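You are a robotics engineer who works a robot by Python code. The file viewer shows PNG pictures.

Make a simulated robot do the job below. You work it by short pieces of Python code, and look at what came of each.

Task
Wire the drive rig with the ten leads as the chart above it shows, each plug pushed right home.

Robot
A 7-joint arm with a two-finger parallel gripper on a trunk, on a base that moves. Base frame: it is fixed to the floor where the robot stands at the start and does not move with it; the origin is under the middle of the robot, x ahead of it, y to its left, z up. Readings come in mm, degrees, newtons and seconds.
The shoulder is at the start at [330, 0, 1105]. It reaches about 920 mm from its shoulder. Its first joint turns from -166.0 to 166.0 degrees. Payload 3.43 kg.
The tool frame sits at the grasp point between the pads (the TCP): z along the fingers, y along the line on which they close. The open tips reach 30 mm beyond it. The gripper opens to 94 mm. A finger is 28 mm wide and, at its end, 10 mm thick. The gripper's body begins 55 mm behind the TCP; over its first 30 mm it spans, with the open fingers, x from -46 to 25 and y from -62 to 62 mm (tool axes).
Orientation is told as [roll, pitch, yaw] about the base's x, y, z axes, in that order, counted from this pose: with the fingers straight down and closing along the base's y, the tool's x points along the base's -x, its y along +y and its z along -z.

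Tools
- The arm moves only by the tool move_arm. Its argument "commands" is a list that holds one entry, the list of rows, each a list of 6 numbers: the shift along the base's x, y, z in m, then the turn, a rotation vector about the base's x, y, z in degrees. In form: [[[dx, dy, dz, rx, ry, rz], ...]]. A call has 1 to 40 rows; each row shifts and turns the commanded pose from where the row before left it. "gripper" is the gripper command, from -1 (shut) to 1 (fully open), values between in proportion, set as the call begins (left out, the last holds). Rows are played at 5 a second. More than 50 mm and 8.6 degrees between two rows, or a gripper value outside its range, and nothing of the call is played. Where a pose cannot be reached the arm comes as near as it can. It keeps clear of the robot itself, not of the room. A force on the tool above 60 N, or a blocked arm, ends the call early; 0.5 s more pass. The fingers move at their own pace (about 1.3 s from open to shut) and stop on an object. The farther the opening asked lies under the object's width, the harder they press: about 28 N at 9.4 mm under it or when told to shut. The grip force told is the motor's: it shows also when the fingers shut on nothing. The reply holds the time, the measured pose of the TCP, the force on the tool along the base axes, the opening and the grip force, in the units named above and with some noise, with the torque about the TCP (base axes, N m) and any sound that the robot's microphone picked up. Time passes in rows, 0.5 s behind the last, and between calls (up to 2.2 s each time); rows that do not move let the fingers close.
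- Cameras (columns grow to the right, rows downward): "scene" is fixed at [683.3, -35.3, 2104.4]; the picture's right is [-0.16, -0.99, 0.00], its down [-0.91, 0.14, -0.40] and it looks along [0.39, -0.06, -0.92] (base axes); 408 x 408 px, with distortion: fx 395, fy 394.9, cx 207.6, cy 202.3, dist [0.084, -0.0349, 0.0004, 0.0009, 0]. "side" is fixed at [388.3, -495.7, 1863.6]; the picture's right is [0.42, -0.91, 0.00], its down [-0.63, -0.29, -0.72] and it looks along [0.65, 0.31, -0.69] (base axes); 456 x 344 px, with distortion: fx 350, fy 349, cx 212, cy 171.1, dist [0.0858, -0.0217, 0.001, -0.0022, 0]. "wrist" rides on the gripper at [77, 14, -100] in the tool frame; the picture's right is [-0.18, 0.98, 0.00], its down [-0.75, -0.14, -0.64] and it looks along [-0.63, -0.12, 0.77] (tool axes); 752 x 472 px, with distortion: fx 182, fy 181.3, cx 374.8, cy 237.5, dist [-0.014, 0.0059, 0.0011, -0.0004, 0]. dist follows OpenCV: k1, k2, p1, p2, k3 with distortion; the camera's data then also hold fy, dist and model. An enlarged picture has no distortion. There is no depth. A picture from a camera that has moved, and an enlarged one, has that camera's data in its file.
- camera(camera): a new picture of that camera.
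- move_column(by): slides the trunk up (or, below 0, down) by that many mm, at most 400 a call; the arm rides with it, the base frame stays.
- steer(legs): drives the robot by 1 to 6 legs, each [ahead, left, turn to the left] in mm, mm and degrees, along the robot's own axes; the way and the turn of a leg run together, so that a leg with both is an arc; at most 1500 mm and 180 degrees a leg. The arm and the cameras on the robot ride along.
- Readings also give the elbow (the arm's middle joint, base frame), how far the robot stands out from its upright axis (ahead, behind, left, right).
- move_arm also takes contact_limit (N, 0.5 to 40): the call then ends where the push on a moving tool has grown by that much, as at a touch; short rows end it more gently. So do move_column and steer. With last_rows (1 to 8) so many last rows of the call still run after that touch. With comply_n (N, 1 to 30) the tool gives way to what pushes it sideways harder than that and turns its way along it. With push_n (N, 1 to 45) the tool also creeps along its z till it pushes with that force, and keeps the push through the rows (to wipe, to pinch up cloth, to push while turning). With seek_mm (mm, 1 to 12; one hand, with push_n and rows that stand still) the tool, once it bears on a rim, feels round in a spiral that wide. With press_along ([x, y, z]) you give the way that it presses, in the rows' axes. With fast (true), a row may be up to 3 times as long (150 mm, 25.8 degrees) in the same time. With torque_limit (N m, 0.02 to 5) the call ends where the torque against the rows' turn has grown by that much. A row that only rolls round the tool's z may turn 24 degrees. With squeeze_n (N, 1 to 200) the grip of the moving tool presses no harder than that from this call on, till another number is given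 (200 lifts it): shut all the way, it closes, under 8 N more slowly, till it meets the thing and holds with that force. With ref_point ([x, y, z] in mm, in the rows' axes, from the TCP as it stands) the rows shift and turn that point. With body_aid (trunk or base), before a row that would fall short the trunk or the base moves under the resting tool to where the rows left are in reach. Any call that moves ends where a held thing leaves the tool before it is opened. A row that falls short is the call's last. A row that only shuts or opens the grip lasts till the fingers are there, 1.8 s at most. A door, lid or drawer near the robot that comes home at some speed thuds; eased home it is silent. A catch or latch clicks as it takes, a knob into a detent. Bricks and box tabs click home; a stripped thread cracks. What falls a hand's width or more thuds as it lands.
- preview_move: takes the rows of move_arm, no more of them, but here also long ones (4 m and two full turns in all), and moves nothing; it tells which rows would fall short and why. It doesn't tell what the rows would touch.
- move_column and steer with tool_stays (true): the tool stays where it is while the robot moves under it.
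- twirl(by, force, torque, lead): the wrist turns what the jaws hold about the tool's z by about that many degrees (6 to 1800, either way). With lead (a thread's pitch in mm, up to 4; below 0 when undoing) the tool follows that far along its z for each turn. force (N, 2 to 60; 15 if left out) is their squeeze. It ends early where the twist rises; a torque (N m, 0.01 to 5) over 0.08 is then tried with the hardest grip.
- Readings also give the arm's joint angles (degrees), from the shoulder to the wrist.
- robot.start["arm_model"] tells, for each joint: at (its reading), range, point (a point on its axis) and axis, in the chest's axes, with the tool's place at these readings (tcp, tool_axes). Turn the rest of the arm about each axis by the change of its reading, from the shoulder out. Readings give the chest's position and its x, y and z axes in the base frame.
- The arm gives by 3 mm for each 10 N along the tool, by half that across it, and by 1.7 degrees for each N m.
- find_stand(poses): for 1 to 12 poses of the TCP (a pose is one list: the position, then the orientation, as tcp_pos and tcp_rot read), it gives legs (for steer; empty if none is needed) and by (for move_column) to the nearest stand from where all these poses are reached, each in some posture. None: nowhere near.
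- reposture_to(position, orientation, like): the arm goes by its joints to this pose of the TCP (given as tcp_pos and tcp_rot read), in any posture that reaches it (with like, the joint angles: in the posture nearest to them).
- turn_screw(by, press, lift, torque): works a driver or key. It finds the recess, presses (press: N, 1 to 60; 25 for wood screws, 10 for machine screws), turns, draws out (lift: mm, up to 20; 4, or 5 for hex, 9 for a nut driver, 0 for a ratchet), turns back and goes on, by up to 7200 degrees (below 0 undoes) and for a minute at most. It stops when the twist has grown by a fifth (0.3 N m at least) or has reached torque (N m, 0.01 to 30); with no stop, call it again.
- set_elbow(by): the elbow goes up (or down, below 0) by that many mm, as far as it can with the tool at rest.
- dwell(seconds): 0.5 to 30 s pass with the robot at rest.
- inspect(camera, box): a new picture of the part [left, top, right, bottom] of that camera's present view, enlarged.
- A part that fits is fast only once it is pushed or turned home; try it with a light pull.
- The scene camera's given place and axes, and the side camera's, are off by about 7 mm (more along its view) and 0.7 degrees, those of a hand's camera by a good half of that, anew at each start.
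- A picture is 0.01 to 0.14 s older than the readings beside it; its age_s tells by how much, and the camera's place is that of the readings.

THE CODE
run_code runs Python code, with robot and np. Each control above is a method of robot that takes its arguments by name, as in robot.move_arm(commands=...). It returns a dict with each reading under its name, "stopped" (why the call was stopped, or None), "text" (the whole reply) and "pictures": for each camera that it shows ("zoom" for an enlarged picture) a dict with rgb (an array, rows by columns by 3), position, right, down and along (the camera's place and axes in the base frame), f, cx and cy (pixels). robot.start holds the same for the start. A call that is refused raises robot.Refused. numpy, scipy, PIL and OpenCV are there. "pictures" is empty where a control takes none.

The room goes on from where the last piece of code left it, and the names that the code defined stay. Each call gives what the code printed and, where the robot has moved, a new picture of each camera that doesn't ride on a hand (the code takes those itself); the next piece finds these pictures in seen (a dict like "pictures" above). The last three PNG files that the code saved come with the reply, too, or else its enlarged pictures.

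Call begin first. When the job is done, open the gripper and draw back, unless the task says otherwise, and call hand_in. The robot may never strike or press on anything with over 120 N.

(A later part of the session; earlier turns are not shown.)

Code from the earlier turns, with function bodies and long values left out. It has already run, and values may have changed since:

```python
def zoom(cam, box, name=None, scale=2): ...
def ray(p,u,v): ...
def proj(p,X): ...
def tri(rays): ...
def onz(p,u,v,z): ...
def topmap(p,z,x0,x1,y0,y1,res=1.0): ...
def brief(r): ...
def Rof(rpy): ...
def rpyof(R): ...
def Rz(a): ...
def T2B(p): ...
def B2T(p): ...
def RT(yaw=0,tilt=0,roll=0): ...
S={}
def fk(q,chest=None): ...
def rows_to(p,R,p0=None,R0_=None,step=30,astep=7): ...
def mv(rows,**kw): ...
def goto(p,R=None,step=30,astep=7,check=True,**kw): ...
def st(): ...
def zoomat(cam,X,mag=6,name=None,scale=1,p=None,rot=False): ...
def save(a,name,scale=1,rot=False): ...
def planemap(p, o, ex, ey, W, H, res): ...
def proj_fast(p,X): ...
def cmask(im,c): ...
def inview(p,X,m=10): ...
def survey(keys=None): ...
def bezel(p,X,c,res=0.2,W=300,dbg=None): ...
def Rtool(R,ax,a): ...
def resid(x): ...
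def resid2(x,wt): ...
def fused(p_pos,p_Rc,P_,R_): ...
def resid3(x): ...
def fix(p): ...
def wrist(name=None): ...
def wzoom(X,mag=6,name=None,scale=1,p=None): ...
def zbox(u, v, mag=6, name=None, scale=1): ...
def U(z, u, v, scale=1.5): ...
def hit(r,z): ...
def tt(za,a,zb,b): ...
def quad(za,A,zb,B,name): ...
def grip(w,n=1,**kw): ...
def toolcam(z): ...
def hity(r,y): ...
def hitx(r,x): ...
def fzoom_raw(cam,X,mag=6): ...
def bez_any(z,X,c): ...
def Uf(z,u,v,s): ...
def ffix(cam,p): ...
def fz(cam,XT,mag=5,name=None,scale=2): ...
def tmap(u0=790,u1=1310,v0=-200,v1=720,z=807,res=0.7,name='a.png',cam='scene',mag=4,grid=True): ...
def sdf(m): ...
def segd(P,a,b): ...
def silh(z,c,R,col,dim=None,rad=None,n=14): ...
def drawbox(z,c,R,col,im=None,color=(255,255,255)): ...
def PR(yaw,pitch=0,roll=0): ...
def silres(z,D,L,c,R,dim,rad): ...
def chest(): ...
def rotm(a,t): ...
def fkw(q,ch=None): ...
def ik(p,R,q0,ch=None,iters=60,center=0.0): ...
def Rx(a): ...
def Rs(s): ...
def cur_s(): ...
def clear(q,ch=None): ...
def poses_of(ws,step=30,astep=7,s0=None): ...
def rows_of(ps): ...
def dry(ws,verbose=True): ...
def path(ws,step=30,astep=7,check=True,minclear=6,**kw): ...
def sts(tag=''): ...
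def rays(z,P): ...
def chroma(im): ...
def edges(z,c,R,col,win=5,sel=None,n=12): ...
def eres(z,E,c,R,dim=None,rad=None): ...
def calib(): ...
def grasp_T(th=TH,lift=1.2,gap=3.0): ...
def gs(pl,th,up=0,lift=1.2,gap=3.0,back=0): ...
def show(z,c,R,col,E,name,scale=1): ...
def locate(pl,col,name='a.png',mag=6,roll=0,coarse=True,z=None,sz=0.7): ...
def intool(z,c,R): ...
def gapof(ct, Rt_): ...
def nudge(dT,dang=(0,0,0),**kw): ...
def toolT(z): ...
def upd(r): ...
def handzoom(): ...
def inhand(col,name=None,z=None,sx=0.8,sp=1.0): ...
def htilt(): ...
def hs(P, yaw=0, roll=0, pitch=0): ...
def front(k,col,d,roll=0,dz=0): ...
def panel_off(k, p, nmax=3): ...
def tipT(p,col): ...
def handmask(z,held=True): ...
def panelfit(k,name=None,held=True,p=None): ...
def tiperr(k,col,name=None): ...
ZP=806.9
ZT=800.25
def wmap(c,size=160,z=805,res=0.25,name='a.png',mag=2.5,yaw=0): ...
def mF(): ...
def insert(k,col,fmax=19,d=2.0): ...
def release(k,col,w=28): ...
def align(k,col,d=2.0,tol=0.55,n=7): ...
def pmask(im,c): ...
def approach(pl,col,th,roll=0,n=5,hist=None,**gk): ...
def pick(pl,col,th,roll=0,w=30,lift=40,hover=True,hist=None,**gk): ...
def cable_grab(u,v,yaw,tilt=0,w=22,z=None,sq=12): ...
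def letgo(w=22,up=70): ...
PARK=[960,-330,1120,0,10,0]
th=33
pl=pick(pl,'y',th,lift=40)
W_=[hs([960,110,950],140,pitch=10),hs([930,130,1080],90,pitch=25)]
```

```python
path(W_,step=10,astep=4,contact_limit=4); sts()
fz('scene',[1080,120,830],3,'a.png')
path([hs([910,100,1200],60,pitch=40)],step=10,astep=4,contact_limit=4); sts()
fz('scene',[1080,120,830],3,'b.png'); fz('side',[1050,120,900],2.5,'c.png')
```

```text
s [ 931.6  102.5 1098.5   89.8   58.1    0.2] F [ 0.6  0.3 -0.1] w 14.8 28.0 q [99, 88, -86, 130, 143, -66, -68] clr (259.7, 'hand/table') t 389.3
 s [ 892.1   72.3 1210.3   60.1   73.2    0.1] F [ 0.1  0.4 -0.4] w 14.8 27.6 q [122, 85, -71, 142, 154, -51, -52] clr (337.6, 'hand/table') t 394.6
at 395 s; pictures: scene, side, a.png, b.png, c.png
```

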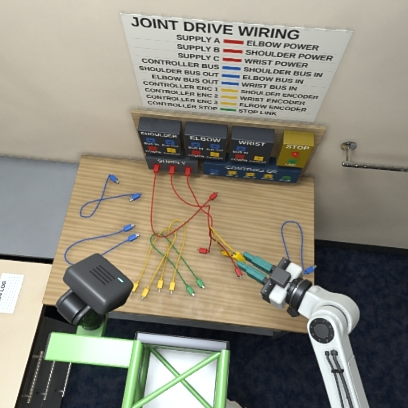

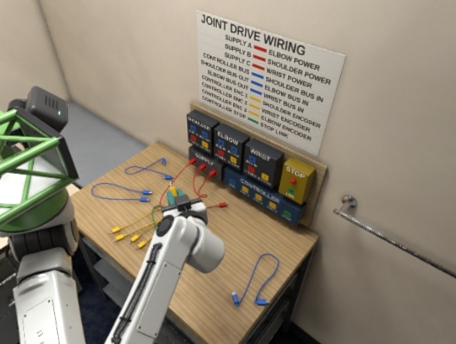

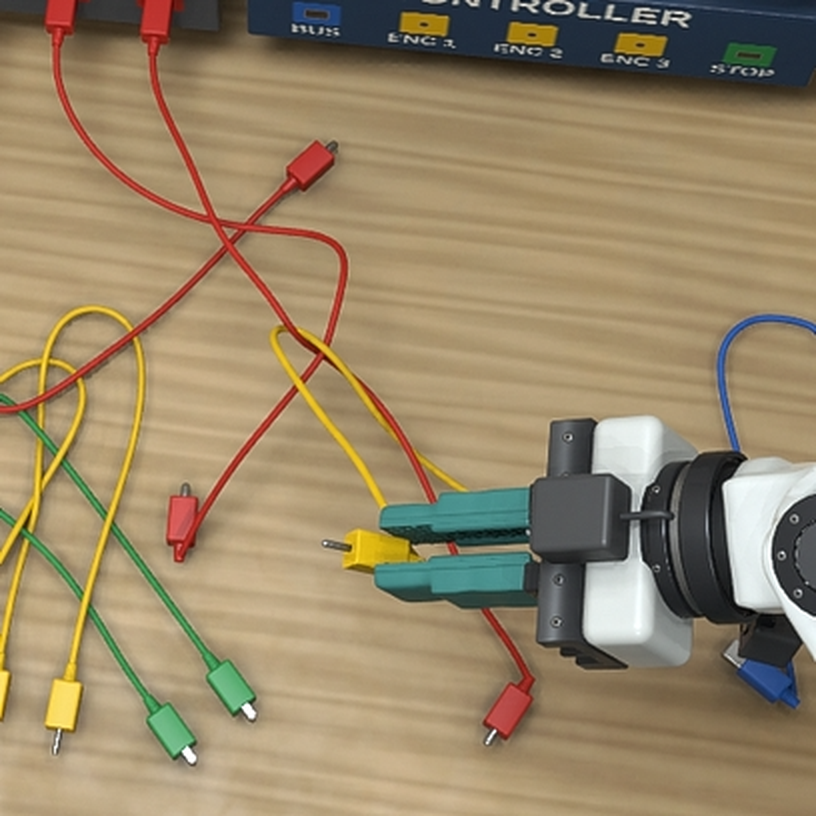

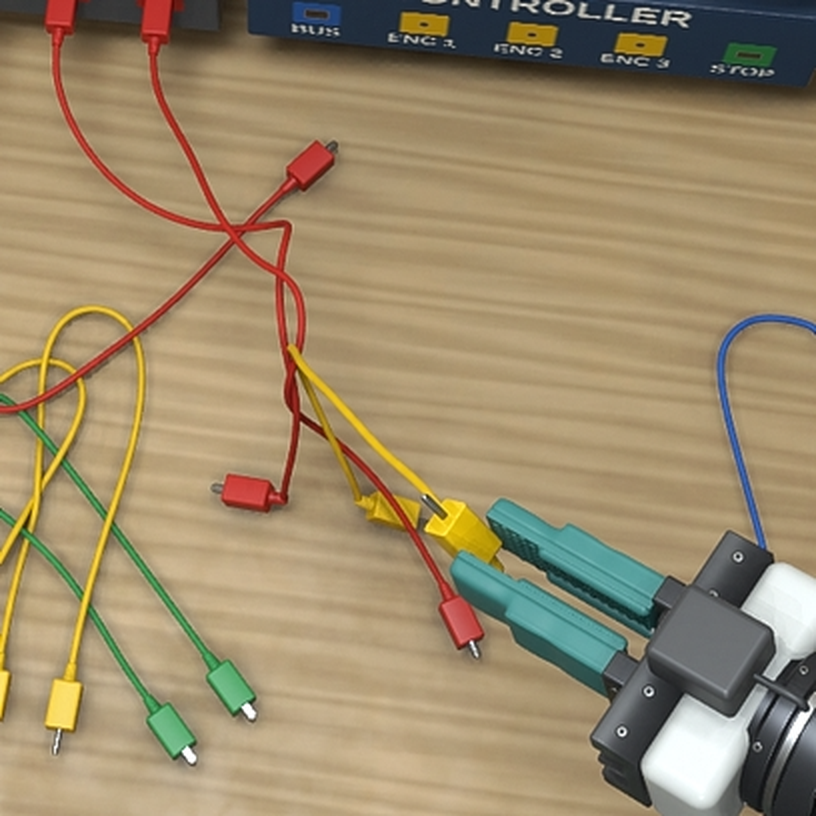

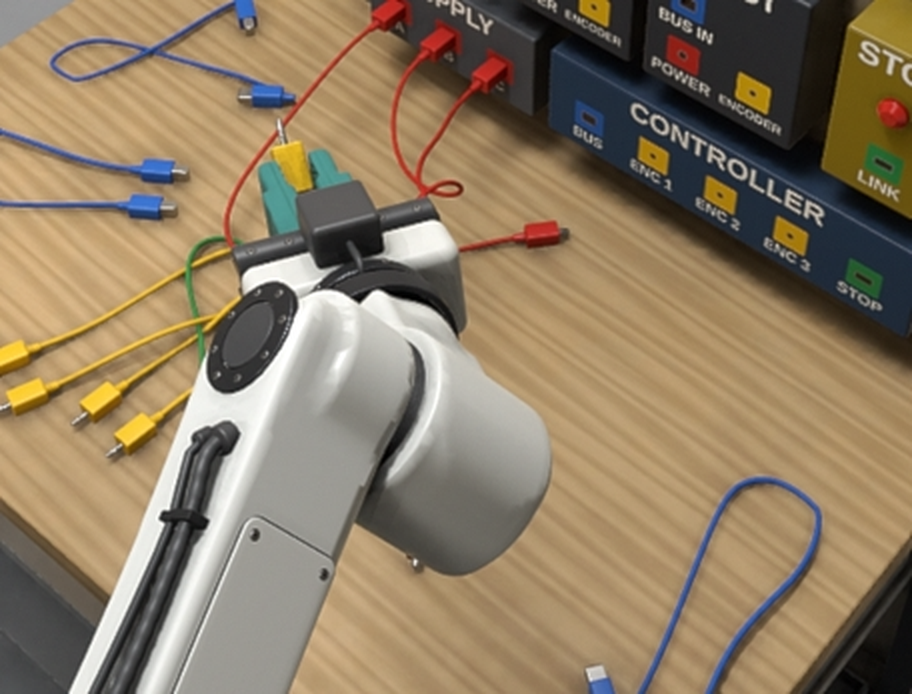

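```python
upd(robot.move_column(by=170,contact_limit=4)); upd(robot.dwell(seconds=1.5)); sts()
fz('scene',[1080,120,830],3,'b.png'); wrist('a.png')
```

```text
s [ 892.4   70.8 1380.1   60.2   73.3    0.1] F [ 0.4  0.  -1.2] w 14.8 27.7 q [122, 85, -71, 141, 154, -51, -52] clr (433.2, 'hand/wall') t 407.7
at 408 s; pictures: scene, side, b.png, a.png
```

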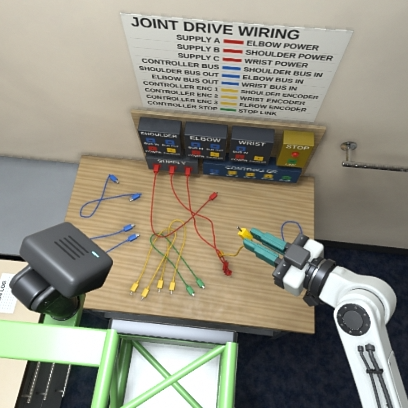

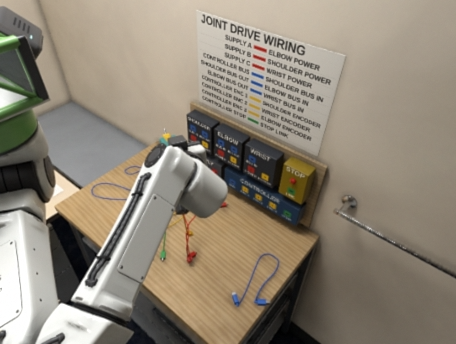

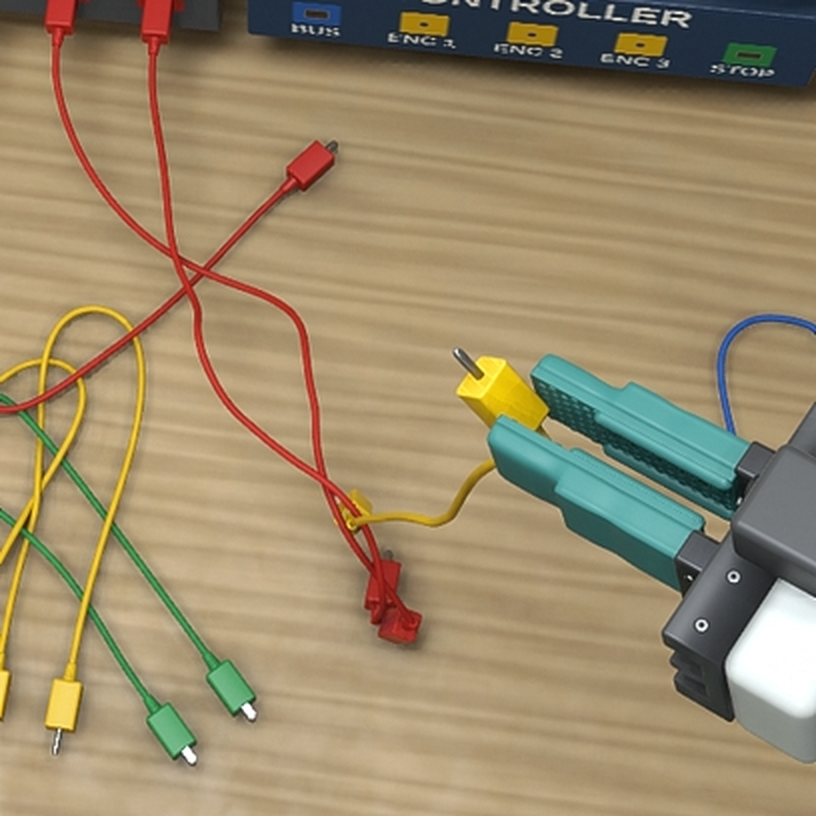

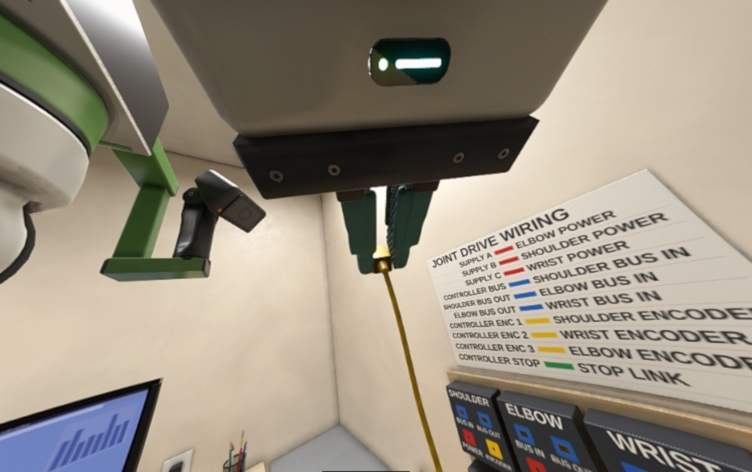

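```python
fz('side',[980,130,880],6,'a.png',2.5); fz('scene',[980,130,880],6,'b.png',2)
```

```text
at 408 s; pictures: a.png, b.png
```

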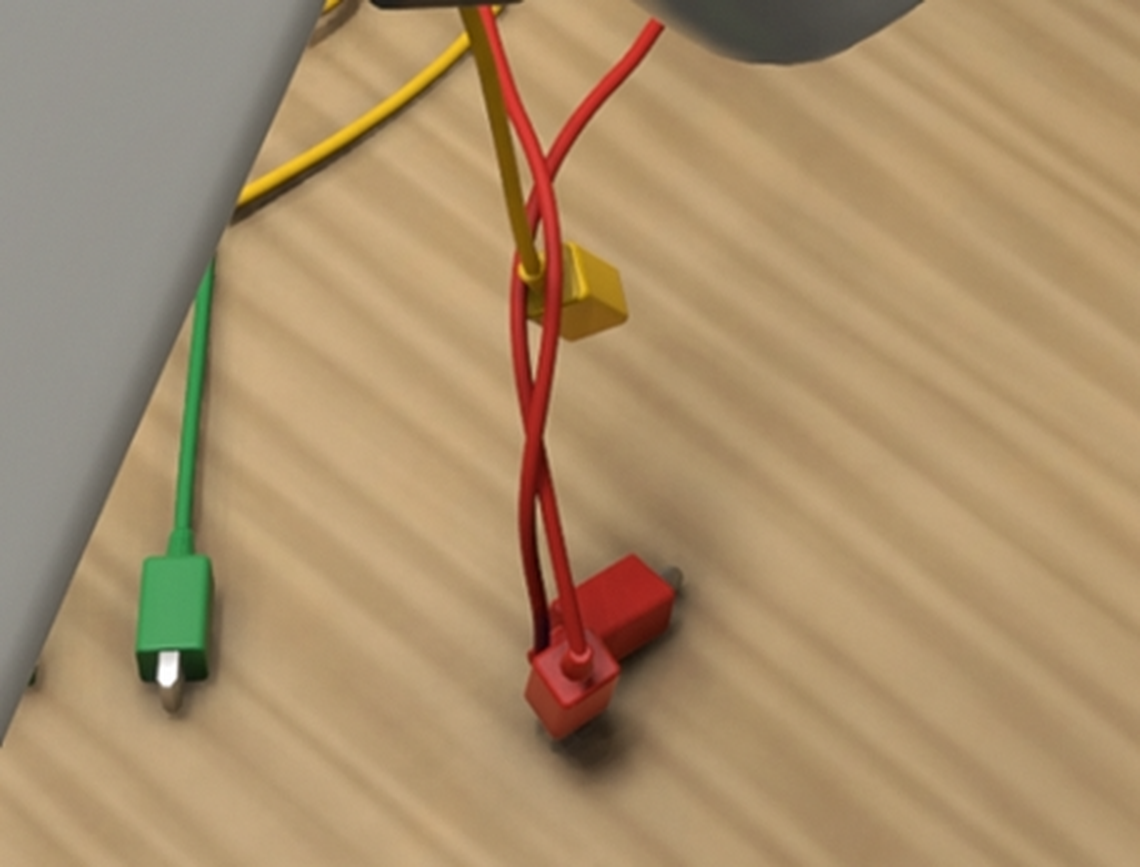

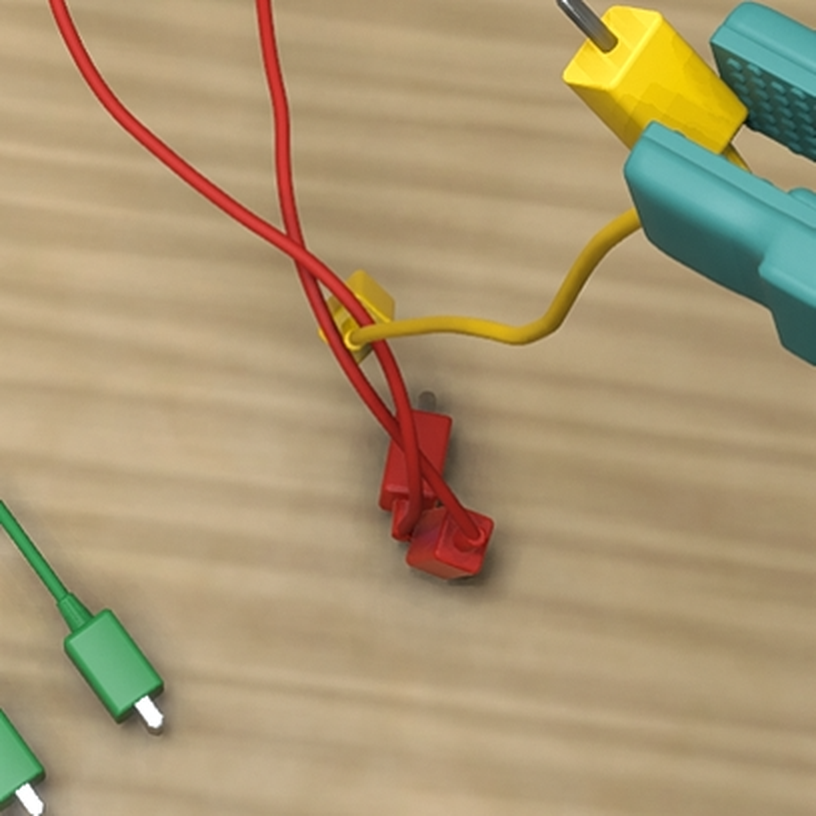

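```python
s=cur_s(); path([s+[40,-110,10,0,0,0]],step=12,contact_limit=3); upd(robot.dwell(seconds=1)); sts()
fz('side',[990,70,880],4,'a.png',2); fz('scene',[990,70,880],4,'b.png',2)
```

```text
s [ 933.4  -39.  1389.5   60.3   73.3    0.1] F [-0.3  0.3 -0.8] w 14.8 28.1 q [113, 75, -64, 120, 146, -72, -50] clr (393.0, 'hand/wall') t 413.8
at 414 s; pictures: scene, side, a.png, b.png
```

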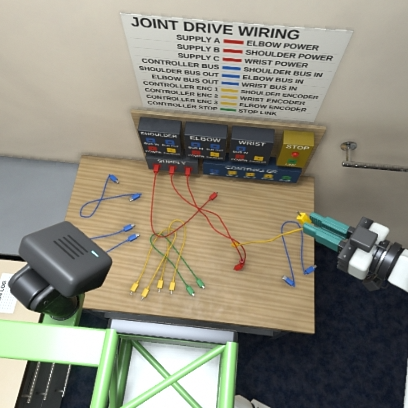

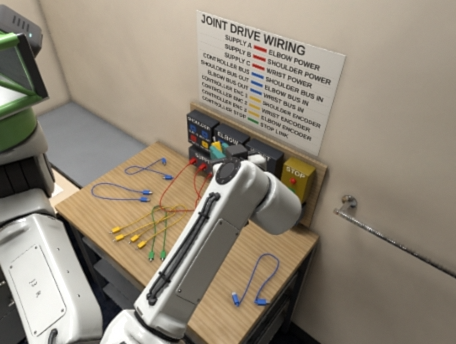

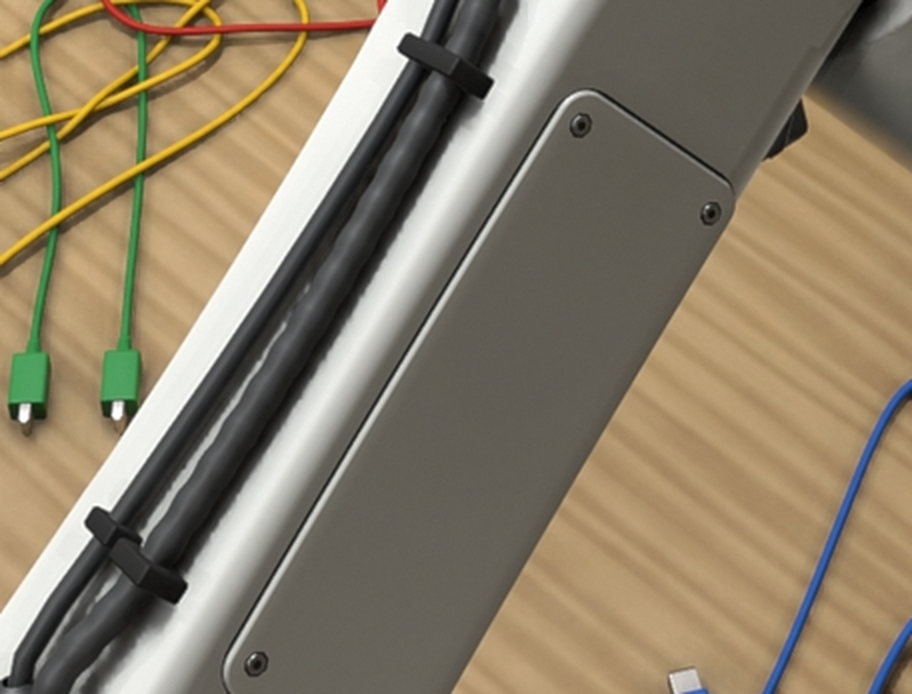

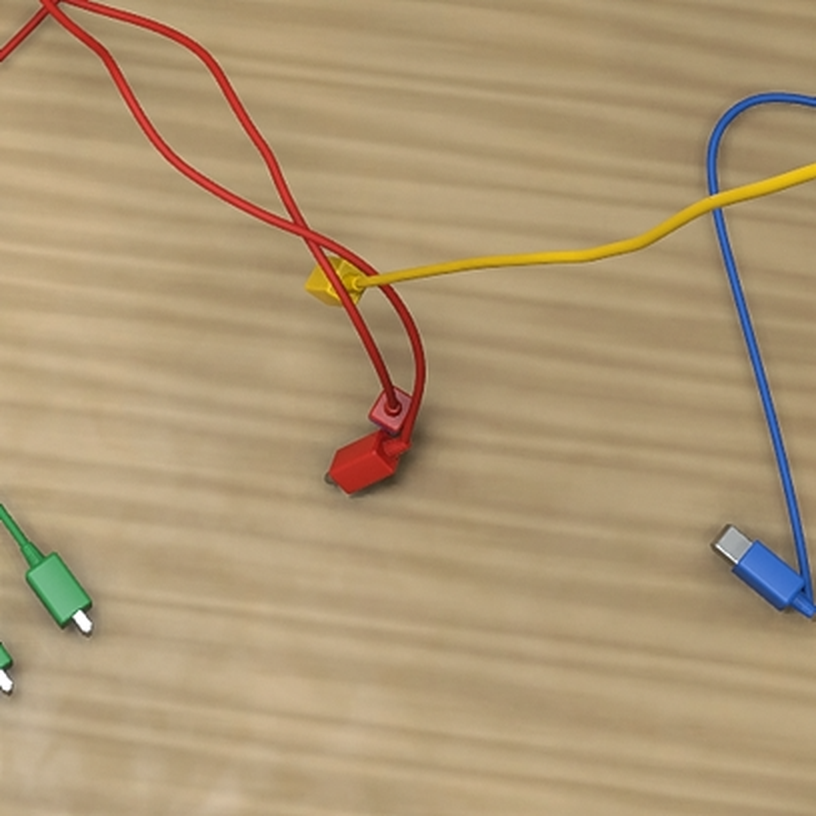

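```python
s=cur_s(); path([s+[10,-20,40,0,0,0]],step=12,contact_limit=3); sts()
d=T2B([0,25,-20])/1000
mv([[*d,0,0,0],[*-d,0,0,0]]*3+[[0]*6]*6); upd(robot.dwell(seconds=1)); sts()
fz('scene',[1010,70,880],4,'b.png',2)
```

```text
s [ 942.   -59.  1431.1   60.1   73.4    0.1] F [ 0.1  0.1 -0.7] w 14.8 28.3 q [108, 77, -58, 114, 148, -76, -47] clr (383.0, 'hand/wall') t 416.5
 s [ 940.   -56.9 1431.7   60.2   73.3    0.1] F [ 0.5 -1.1 -0.9] w 14.8 27.4 q [108, 76, -57, 114, 147, -76, -46] clr (384.8, 'hand/wall') t 420.0
at 420 s; pictures: scene, side, b.png
```

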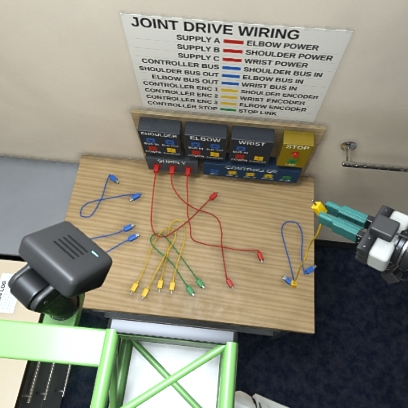

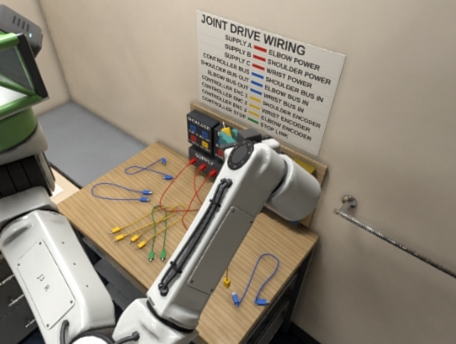

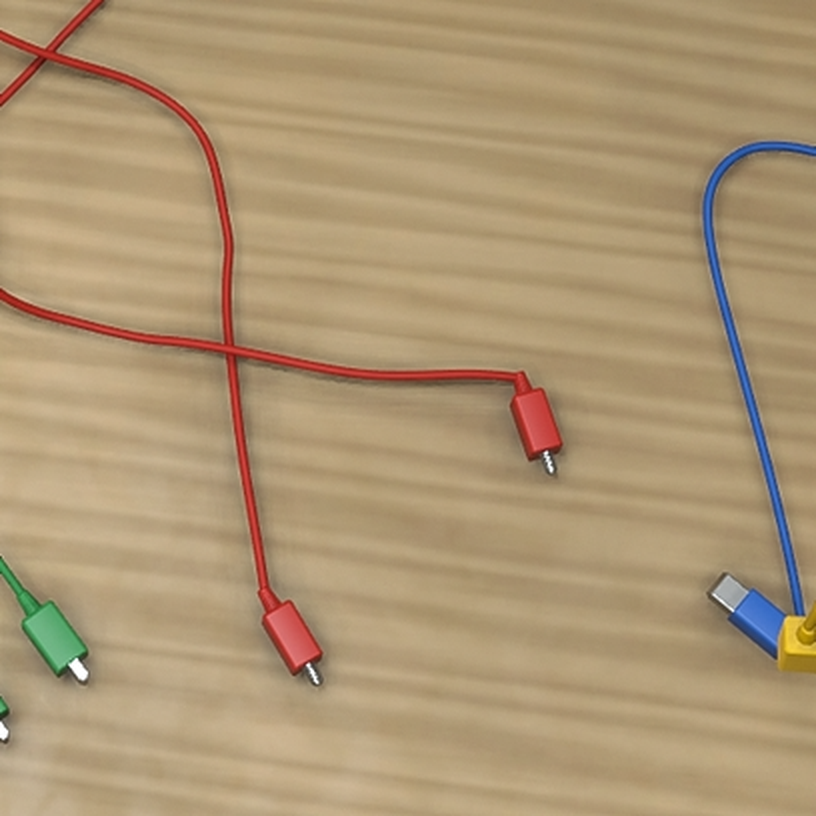

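```python
path([hs([885,0,1420],40,pitch=40)],step=12,astep=3); upd(robot.dwell(seconds=1.5)); sts()
a=fz('scene',[870,-20,880],4,'a.png',2); b=fz('side',[870,-20,880],4,'b.png',2)
```

```text
s [ 862.   -24.5 1428.6   40.1   73.2   -0.1] F [ 0.2 -0.3  0.1] w 14.8 28.4 q [131, 75, -58, 139, 142, -58, -32] clr (487.5, 'hand/wall') t 426.0
at 427 s; pictures: scene, side, a.png, b.png
```

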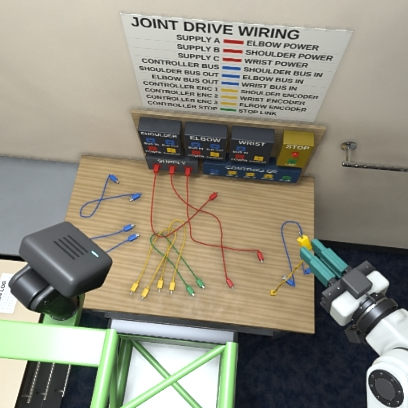

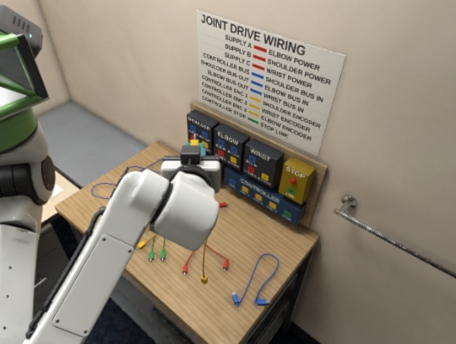

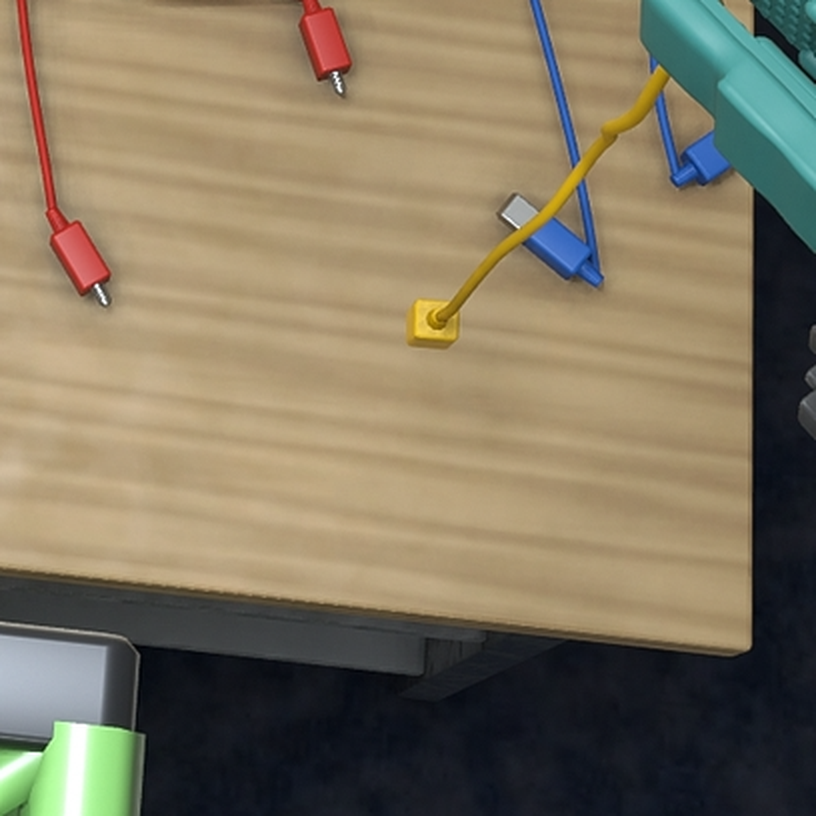

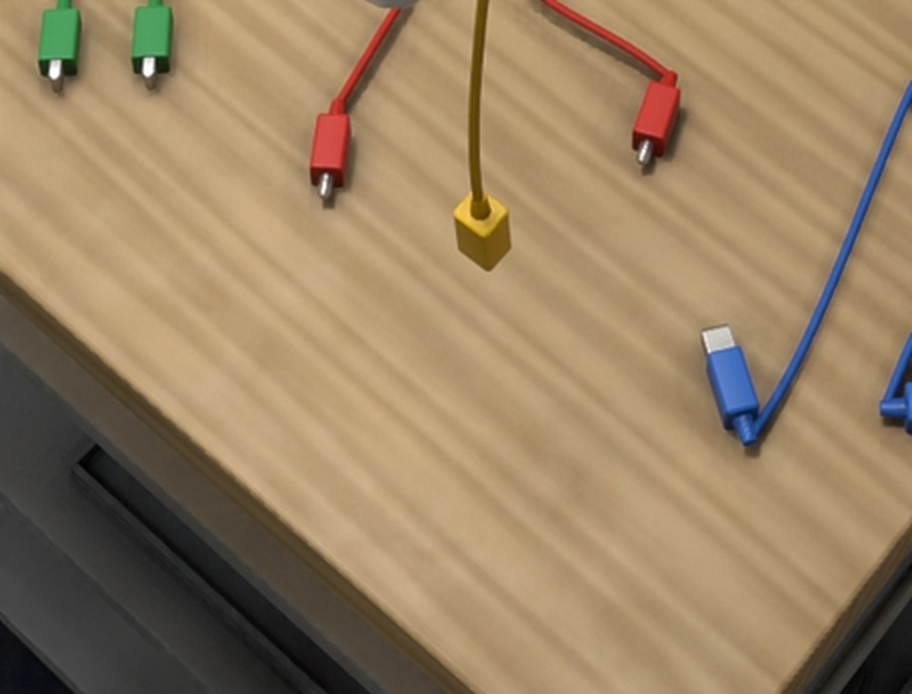

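```python
X,e=tri([Uf(a,433,325,2),Uf(b,483,232,2)]); X=B2T(X); print(X,e,'centre-to-centre',np.linalg.norm(X-np.array([885,0,1420])))
drop=X[2]-27-ZT-8
upd(robot.move_column(by=-float(round(drop)))); sts()
z0=1420-drop
path([hs([980,-5,z0-30],25,pitch=35),hs([1080,-5,z0-70],10,pitch=25),hs([1170,0,z0-130],0,pitch=15)],step=12,astep=3); sts()
fz('scene',[950,-20,830],3,'a.png',2)
print(B2T(S['r']['chest position']))
```

```text
[890.44 -18.65 937.76] [1.74, 1.74] centre-to-centre 482.6330626718421
 s [ 861.8  -23.3 1326.7   40.2   73.2   -0.1] F [-1.  -0.5 -1.5] w 14.8 28.5 q [131, 76, -57, 138, 143, -58, -33] clr (456.1, 'hand/table') t 430.7
Traceback (most recent call last):
  File "code68", line 6, in <module>
    path([hs([980,-5,z0-30],25,pitch=35),hs([1080,-5,z0-70],10,pitch=25),hs([1170,0,z0-130],0,pitch=15)],step=12,astep=3); sts()
    ~~~~^^^^^^^^^^^^^^^^^^^^^^^^^^^^^^^^^^^^^^^^^^^^^^^^^^^^^^^^^^^^^^^^^^^^^^^^^^^^^^^^^^^^^^^^^^^^^^^^^^^^^^^^^^^^^^^^^
  File "code26", line 44, in path
    if not ok: raise RuntimeError('preview: '+t)
               ^^^^^^^^^^^^^^^^^^^^^^^^^^^^^^^^^
RuntimeError: preview: would fall short: row 2, 3 (row 2: the arm would meet the robot's body; short by 78.0 mm and 13.0 degrees; another posture of the arm reaches the last pose; with body_aid the robot looks for a place from which the rows are in reach)
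at 431 s; pictures: scene, side
```

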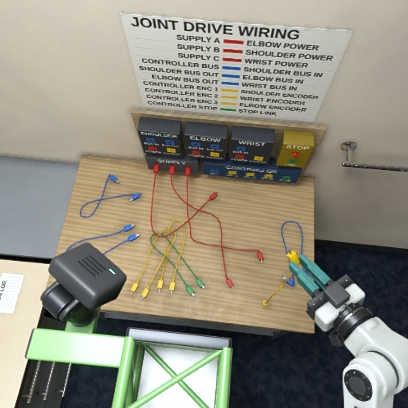

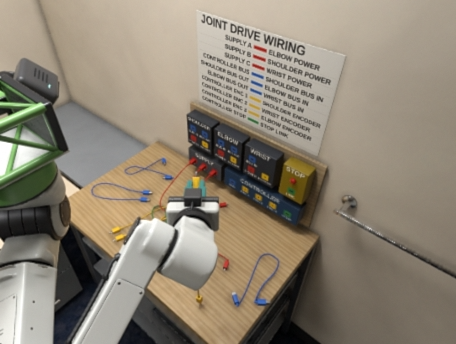

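```python
print(z0,B2T(S['r']['chest position']),S['q'])
for nm,W_ in {'keep':[hs([980,-5,z0-30],40,pitch=40),hs([1080,-5,z0-70],40,pitch=40),hs([1170,0,z0-130],35,pitch=35),hs([1190,5,1000],15,pitch=10),front('e3','y',30)],
 'flat':[hs([980,-5,z0-30],40,pitch=50),hs([1080,-5,z0-70],30,pitch=50),hs([1170,0,z0-130],20,pitch=45),hs([1190,5,1000],10,pitch=20),front('e3','y',30)]}.items():
    print(nm); dry(W_)
```

```text
1317.4917935550845 [ 624.81  192.84 1307.6 ] [131.4  75.8 -57.4 138.5 143.  -57.9 -32.7]
keep
dry: q [68, 55, -94, 96, 37, -61, 34] err 0.0 clear (69.8, 'hand/rig') | every row is in reach
flat
dry: q [67, 49, -88, 95, 34, -65, 28] err 0.0 clear (69.8, 'hand/rig') | every row is in reach
at 432 s; pictures: scene, side
```

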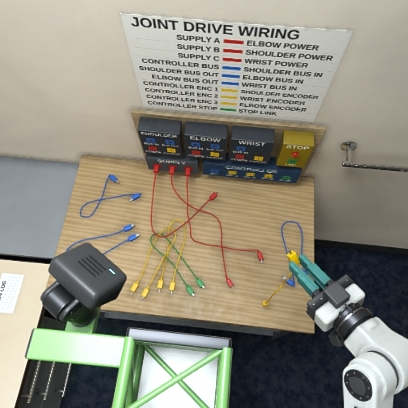

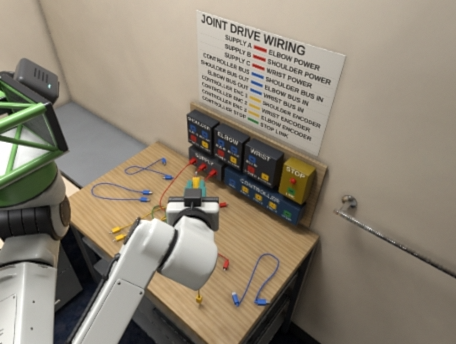

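```python
path([hs([980,-5,z0-22],40,pitch=40),hs([1080,-5,z0-55],40,pitch=40),hs([1200,0,z0-110],35,pitch=35)],step=12,astep=3); sts()
path([hs([1180,5,1000],15,pitch=10),hs([1190,8,900],0)],step=15,astep=3); 
upd(robot.move_column(by=-80,tool_stays=True)); upd(robot.dwell(seconds=0.5)); sts()
S['ht']=inhand('y','b.png')
path([front('e3','y',25)],step=12); upd(robot.dwell(seconds=0.5)); wrist('a.png')
```

```text
s [1174.3  -17.5 1219.1   34.7   68.5   -0.3] F [-0.6  0.7 -0.7] w 14.8 28.3 q [88, 87, -86, 113, 108, -28, -21] clr (177.9, 'hand/rig') t 437.8
 s [1167.1    6.4  927.8    0.4   33.1    0. ] F [-0.7  0.  -1.9] w 14.8 27.5 q [76, 76, -106, 114, 45, -59, 51] clr (111.5, 'hand/button') t 444.9
inhand [-0.1   0.06 34.01 32.55] d [ 0.23  0.06 -0.03 -0.67] n 48 good 24 gap 3.39
at 447 s; pictures: scene, side, b.png, a.png
```

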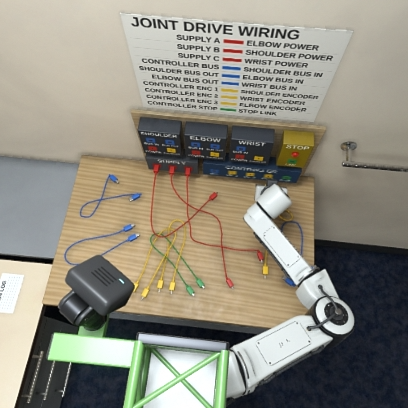

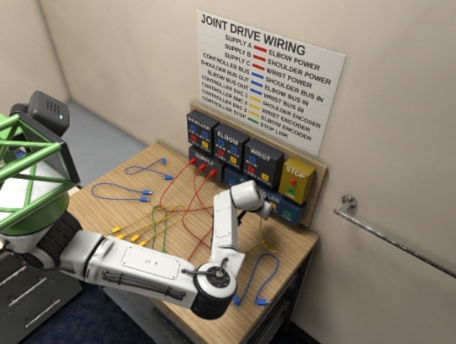

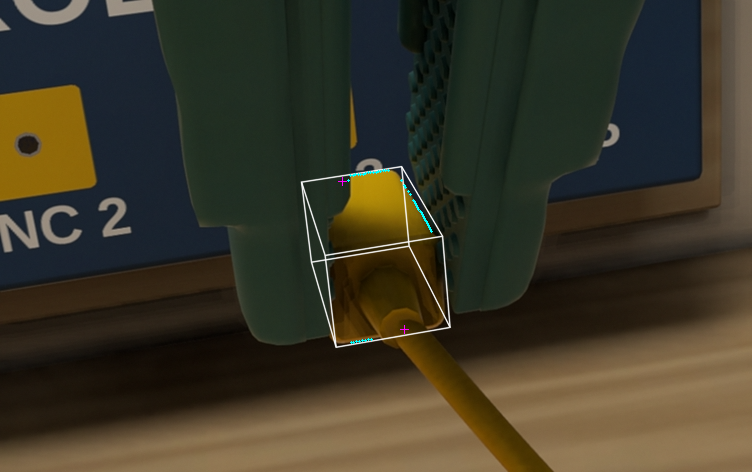

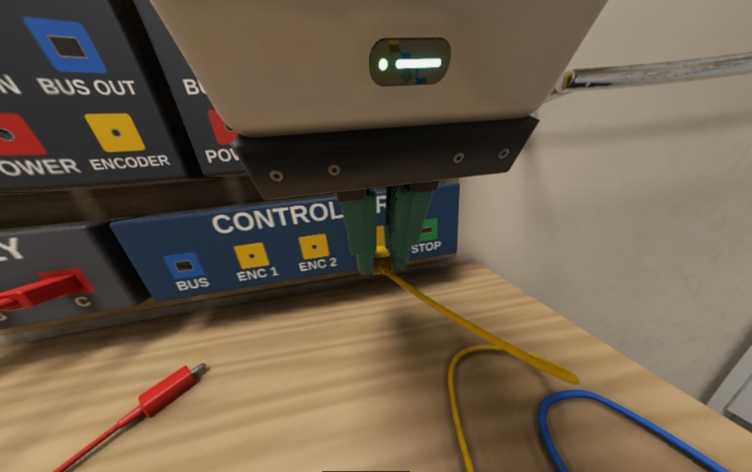

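```python
ok=insert('e3','y')
if ok:
    release('e3','y')
    s=cur_s(); path([s+[-70,0,90,0,0,0],PARK]); tmap()
```

```text
tip err [-22.84   0.65  -1.81] ang [-0.3 -0.2 -0.1] camcorr [-0.09  0.22  0.34] (121, 60, 61) F [-0.1  0.2 -0.2]
  tip err [-4.32  0.33 -0.22] ang [-0.3 -0.2 -0.1] camcorr [-0.15  0.09 -0.66] (116, 49, 67) F [0.1 0.2 0.1]
  tip err [-3.08 -0.72  0.2 ] ang [-0.3 -0.2 -0.1] camcorr [ 0.17 -0.52 -0.33] (115, 49, 66) F [0.2 0.4 0.2]
  tip err [-2.81  0.26  0.33] ang [-0.3 -0.2 -0.1] camcorr [0.41 0.19 0.15] (115, 49, 66) F [ 0.  -0.   0.2]
  tip err [-0.97 -0.79  0.88] ang [-0.2 -0.3 -0.1] camcorr [ 0.59 -0.43 -0.31] (117, 50, 67) F [-1.7  0.3  0.3]
  tip err [ 1.44 -0.42  1.34] ang [-0.2 -0.1 -0.1] camcorr [ 0.49 -0.24  0.53] (117, 52, 65) F [-2.8  0.1  2.5]
  tip err [ 4.71 -0.45  1.37] ang [-0.2 -0.2 -0.1] camcorr [-0.29 -0.06 -0.06] (119, 56, 63) F [-2.3 -0.6  0.8]
  tip err [ 5.66 -0.41  1.4 ] ang [-0.3 -0.5 -0.1] camcorr [0.37 0.68 0.07] (117, 56, 61) F [-5.8 -0.2  1.3]
  tip err [ 6.75 -0.39  1.37] ang [-0.3 -0.7 -0.1] camcorr [0.9  0.19 0.35] (119, 57, 62) F [-9.1 -0.3  2.1]
  tip err [ 9.41 -0.37  1.36] ang [-0.3 -0.7 -0.1] camcorr [ 0.52 -0.6  -0.04] (120, 60, 60) F [-9.1 -0.2  1.8]
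  >> heard: snap
  tip err [11.64 -0.32  1.26] ang [-0.4 -0.8 -0.1] camcorr [-0.13  1.2  -0.12] (118, 60, 55) F [-10.3  -0.1   2. ]
  tip err [11.66 -0.33  1.23] ang [-0.3 -1.1 -0.1] camcorr [ 0.58  0.37 -0.34] (120, 60, 60) F [-15.1   0.    0.8]
  tip err [11.71 -0.26  1.04] ang [-0.4 -1.3  0. ] camcorr [0.4  0.43 0.11] (118, 60, 58) F [-20.9   0.2   1.3]
snapped True depth 11.7 of 14.0
at 472 s; pictures: scene, side, b.png, a.png
```

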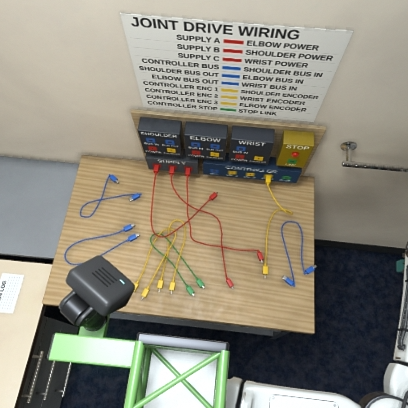

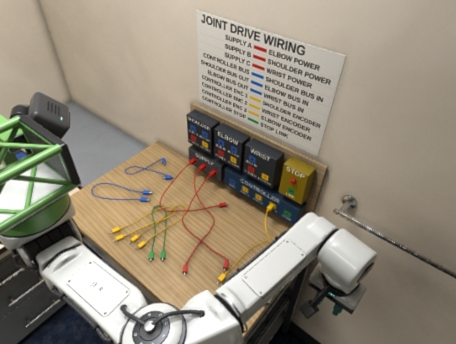

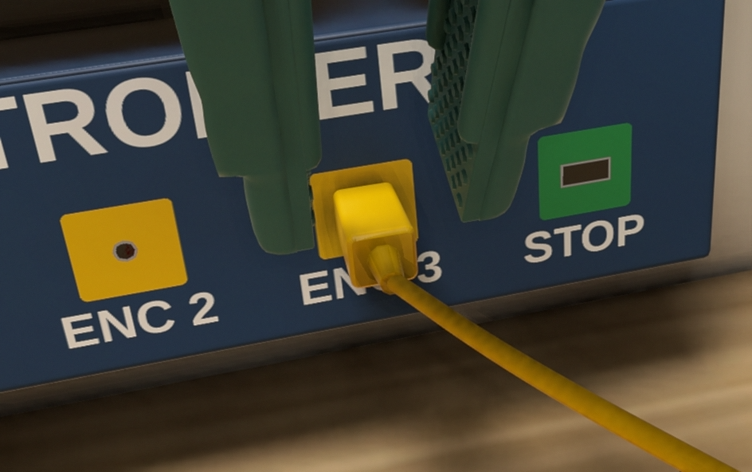

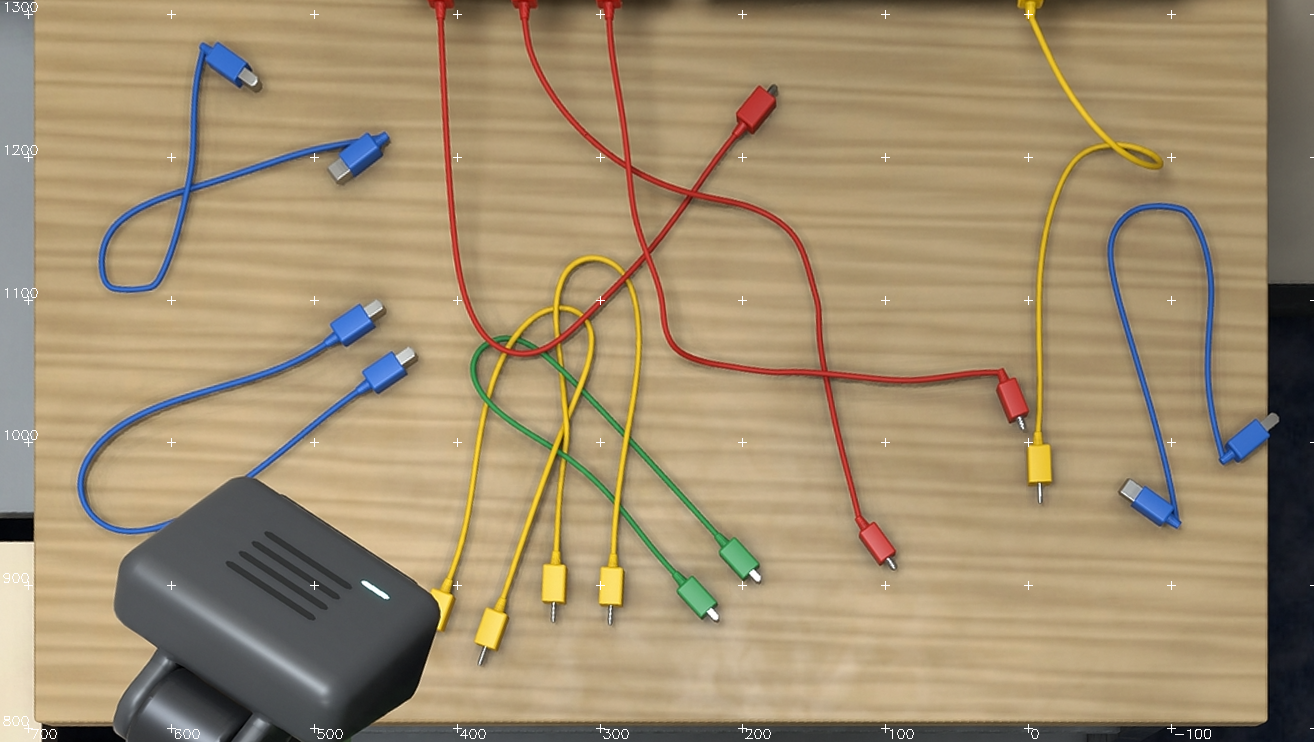

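```python
def look(pl,col,roll=0,mag=5,name='a.png'):
    x,sc=locate(pl,col,roll=roll,mag=mag,name=name); z=S['z']; c,R=S['pose']; zp=ZP+(1.0 if roll else 0)
    v=c-z['position']; v/=np.linalg.norm(v); c0=c+v*(zp-c[2])/v[2]
    print('look',x,[float(a) for a in sc],'->',B2T(c0)[:2])
    if sc[0]>0.45 or sc[1]<28: raise RuntimeError('poor fit')
    return np.r_[B2T(c0)[:2],x[2],zp],v[2]**2/(v[2]**2+0.5)
def pick(pl,col,th,roll=0,w=30,lift=40,hover=True,hist=None,**gk):
    gk.setdefault('gap',3.6); hist=hist or []
    if abs(S['r']['grip_width']-w)>2: grip(w)
    if hover:
        for up in (70,30):
            path([gs(pl,th,up,**gk)],step=20); upd(robot.dwell(seconds=0.5))
            pl,wt=look(pl,col,roll); hist.append((pl[:3].copy(),wt))
        path([gs(pl,th,7,**gk)],step=10,contact_limit=6); upd(robot.dwell(seconds=0.5))
    pl=approach(pl,col,th,roll,hist=hist,**gk); S['pl']=pl; S['hist']=hist
    S['ht']=intool(S['z'],*S['pose']); S['roll']=roll; S['col']=col
    g=gapof(S['ht'][0],S['ht'][1]@Rx(-roll))
    if th and not(1.8<g[0]<6.5 and g[1]<3.2 and abs(g[2])<3): raise RuntimeError('grasp pose off '+str(g))
    grip(0); upd(robot.dwell(seconds=0.5)); sts('closed')
    if not 11.5<S['r']['grip_width']<16: raise RuntimeError('width')
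    s=cur_s(); path([s+[0,0,lift,0,0,0]],step=10,check=False); upd(robot.dwell(seconds=0.5))
    if th: S['ht']=inhand(col,'b.png')
    return pl
pl=(928,106,214); th=33
W_=[[980,-100,1020,80,25,0],gs(pl,th,100)]
dry(W_+[gs(pl,th,0)])
path(W_)
pl=pick(pl,'r',th,lift=35)
```

```text
dry: q [52, 85, -122, 122, 89, -92, -142] err 0.0 clear (51.6, 'hand/table') | every row is in reach
look [928.93 105.35 211.29 806.68] [0.47, 42.0, 0.125] -> [929.13 105.45]
Traceback (most recent call last):
  File "code72", line 29, in <module>
    pl=pick(pl,'r',th,lift=35)
  File "code72", line 14, in pick
    pl,wt=look(pl,col,roll); hist.append((pl[:3].copy(),wt))
          ~~~~^^^^^^^^^^^^^
  File "code72", line 6, in look
    if sc[0]>0.45 or sc[1]<28: raise RuntimeError('poor fit')
                               ^^^^^^^^^^^^^^^^^^^^^^^^^^^^^^
RuntimeError: poor fit
at 481 s; pictures: scene, side, a.png
```

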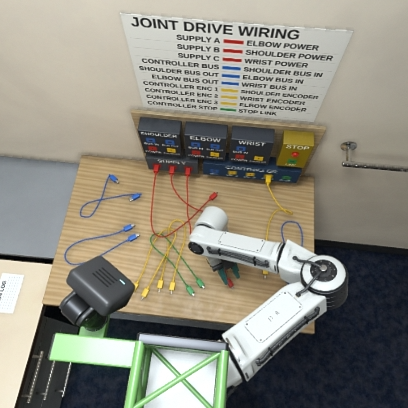

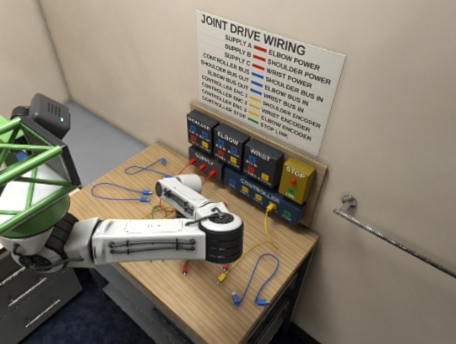

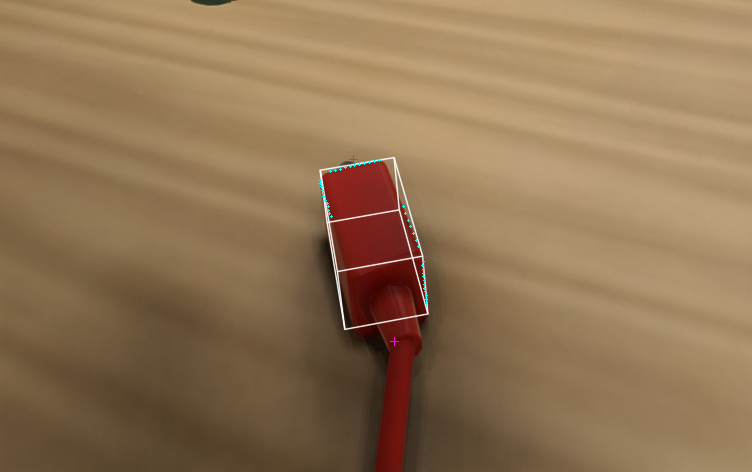

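```python
def which_roll(pl,col):
    z=wzoom(T2B([pl[0],pl[1],ZP]),5); out=[]
    for roll in (0,90):
        x,sc=locate(pl[:3],col,None,roll=roll,z=z); out.append((float(sc[0]),float(sc[2]),sc[1],roll,x))
    print('rolls',out)
    b=min(out,key=lambda o:o[0]+o[1]); return b[3],b[4]
def pick(pl,col,th,roll=None,w=30,lift=40,hover=True,hist=None,**gk):
    gk.setdefault('gap',3.6); hist=hist or []
    if abs(S['r']['grip_width']-w)>2: grip(w)
    if hover:
        for up in (70,30):
            path([gs(pl,th,up,**gk)],step=20); upd(robot.dwell(seconds=0.5))
            if roll is None: roll,pl=which_roll(pl,col); pl=pl[:3]
            pl,wt=look(pl,col,roll); hist.append((pl[:3].copy(),wt))
            if roll: gk.setdefault('lift',0.3)
        path([gs(pl,th,7,**gk)],step=10,contact_limit=6); upd(robot.dwell(seconds=0.5))
    pl=approach(pl,col,th,roll,hist=hist,**gk); S['pl']=pl; S['hist']=hist
    S['ht']=intool(S['z'],*S['pose']); S['roll']=roll; S['col']=col
    g=gapof(S['ht'][0],S['ht'][1]@Rx(-roll))
    if th and not(1.8<g[0]<6.5 and g[1]<3.2 and abs(g[2])<3): raise RuntimeError('grasp pose off '+str(g))
    grip(0); upd(robot.dwell(seconds=0.5)); sts('closed')
    if not 11.5<S['r']['grip_width']<16: raise RuntimeError('width')
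    s=cur_s(); path([s+[0,0,lift,0,0,0]],step=10,check=False); upd(robot.dwell(seconds=0.5))
    if th: S['ht']=inhand(col,'b.png')
    return pl
pl=pick((929,105,213),'r',th,lift=35)
```

```text
rolls [(0.48, 0.149, 41, 0, array([927.3 , 105.22, 211.08, 806.81])), (0.38, 0.073, 56, 90, array([928.62, 106.  , 215.35, 807.06]))]
look [929.21 106.16 215.8  807.56] [0.39, 53.0, 0.047] -> [929.52 106.31]
look [926.62 105.19 215.3  806.37] [0.35, 62.0, 0.154] -> [928.64 106.26]
plug [930.04 106.76 212.79 808.63] [0.37, 54.0, 0.134] gap/lift/y [3.75, 9.23, -1.06] corr [-0.54  0.63 -8.95] -0.7
plug [932.76 107.81 210.5  809.2 ] [0.35, 48.0, 0.079] gap/lift/y [4.39, 1.3, -0.87] corr [-0.76 -0.08 -1.01] -1.5
plug [931.57 106.56 216.34 807.35] [0.38, 48.0, 0.054] gap/lift/y [2.58, -0.57, 0.79] corr [ 1.36 -0.08  0.85] -0.1
plug [930.2  107.05 211.48 808.26] [0.4, 49.0, 0.134] gap/lift/y [3.67, 1.2, -0.79] corr [-0.34  0.51 -0.92] -0.5
closed s [945.9 116.4 834.6 214.6  32.8   0. ] F [-0.4  0.2  0.6] w 12.9 28.2 q [52, 85, -121, 122, 89, -93, -142] clr (54.3, 'hand/table') t 489.1
inhand [-1.21  0.08 32.44 31.38] d [-0.33  0.08 -0.71 -1.37] n 31 good 17 gap 3.3
at 491 s; pictures: scene, side, a.png, b.png
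```

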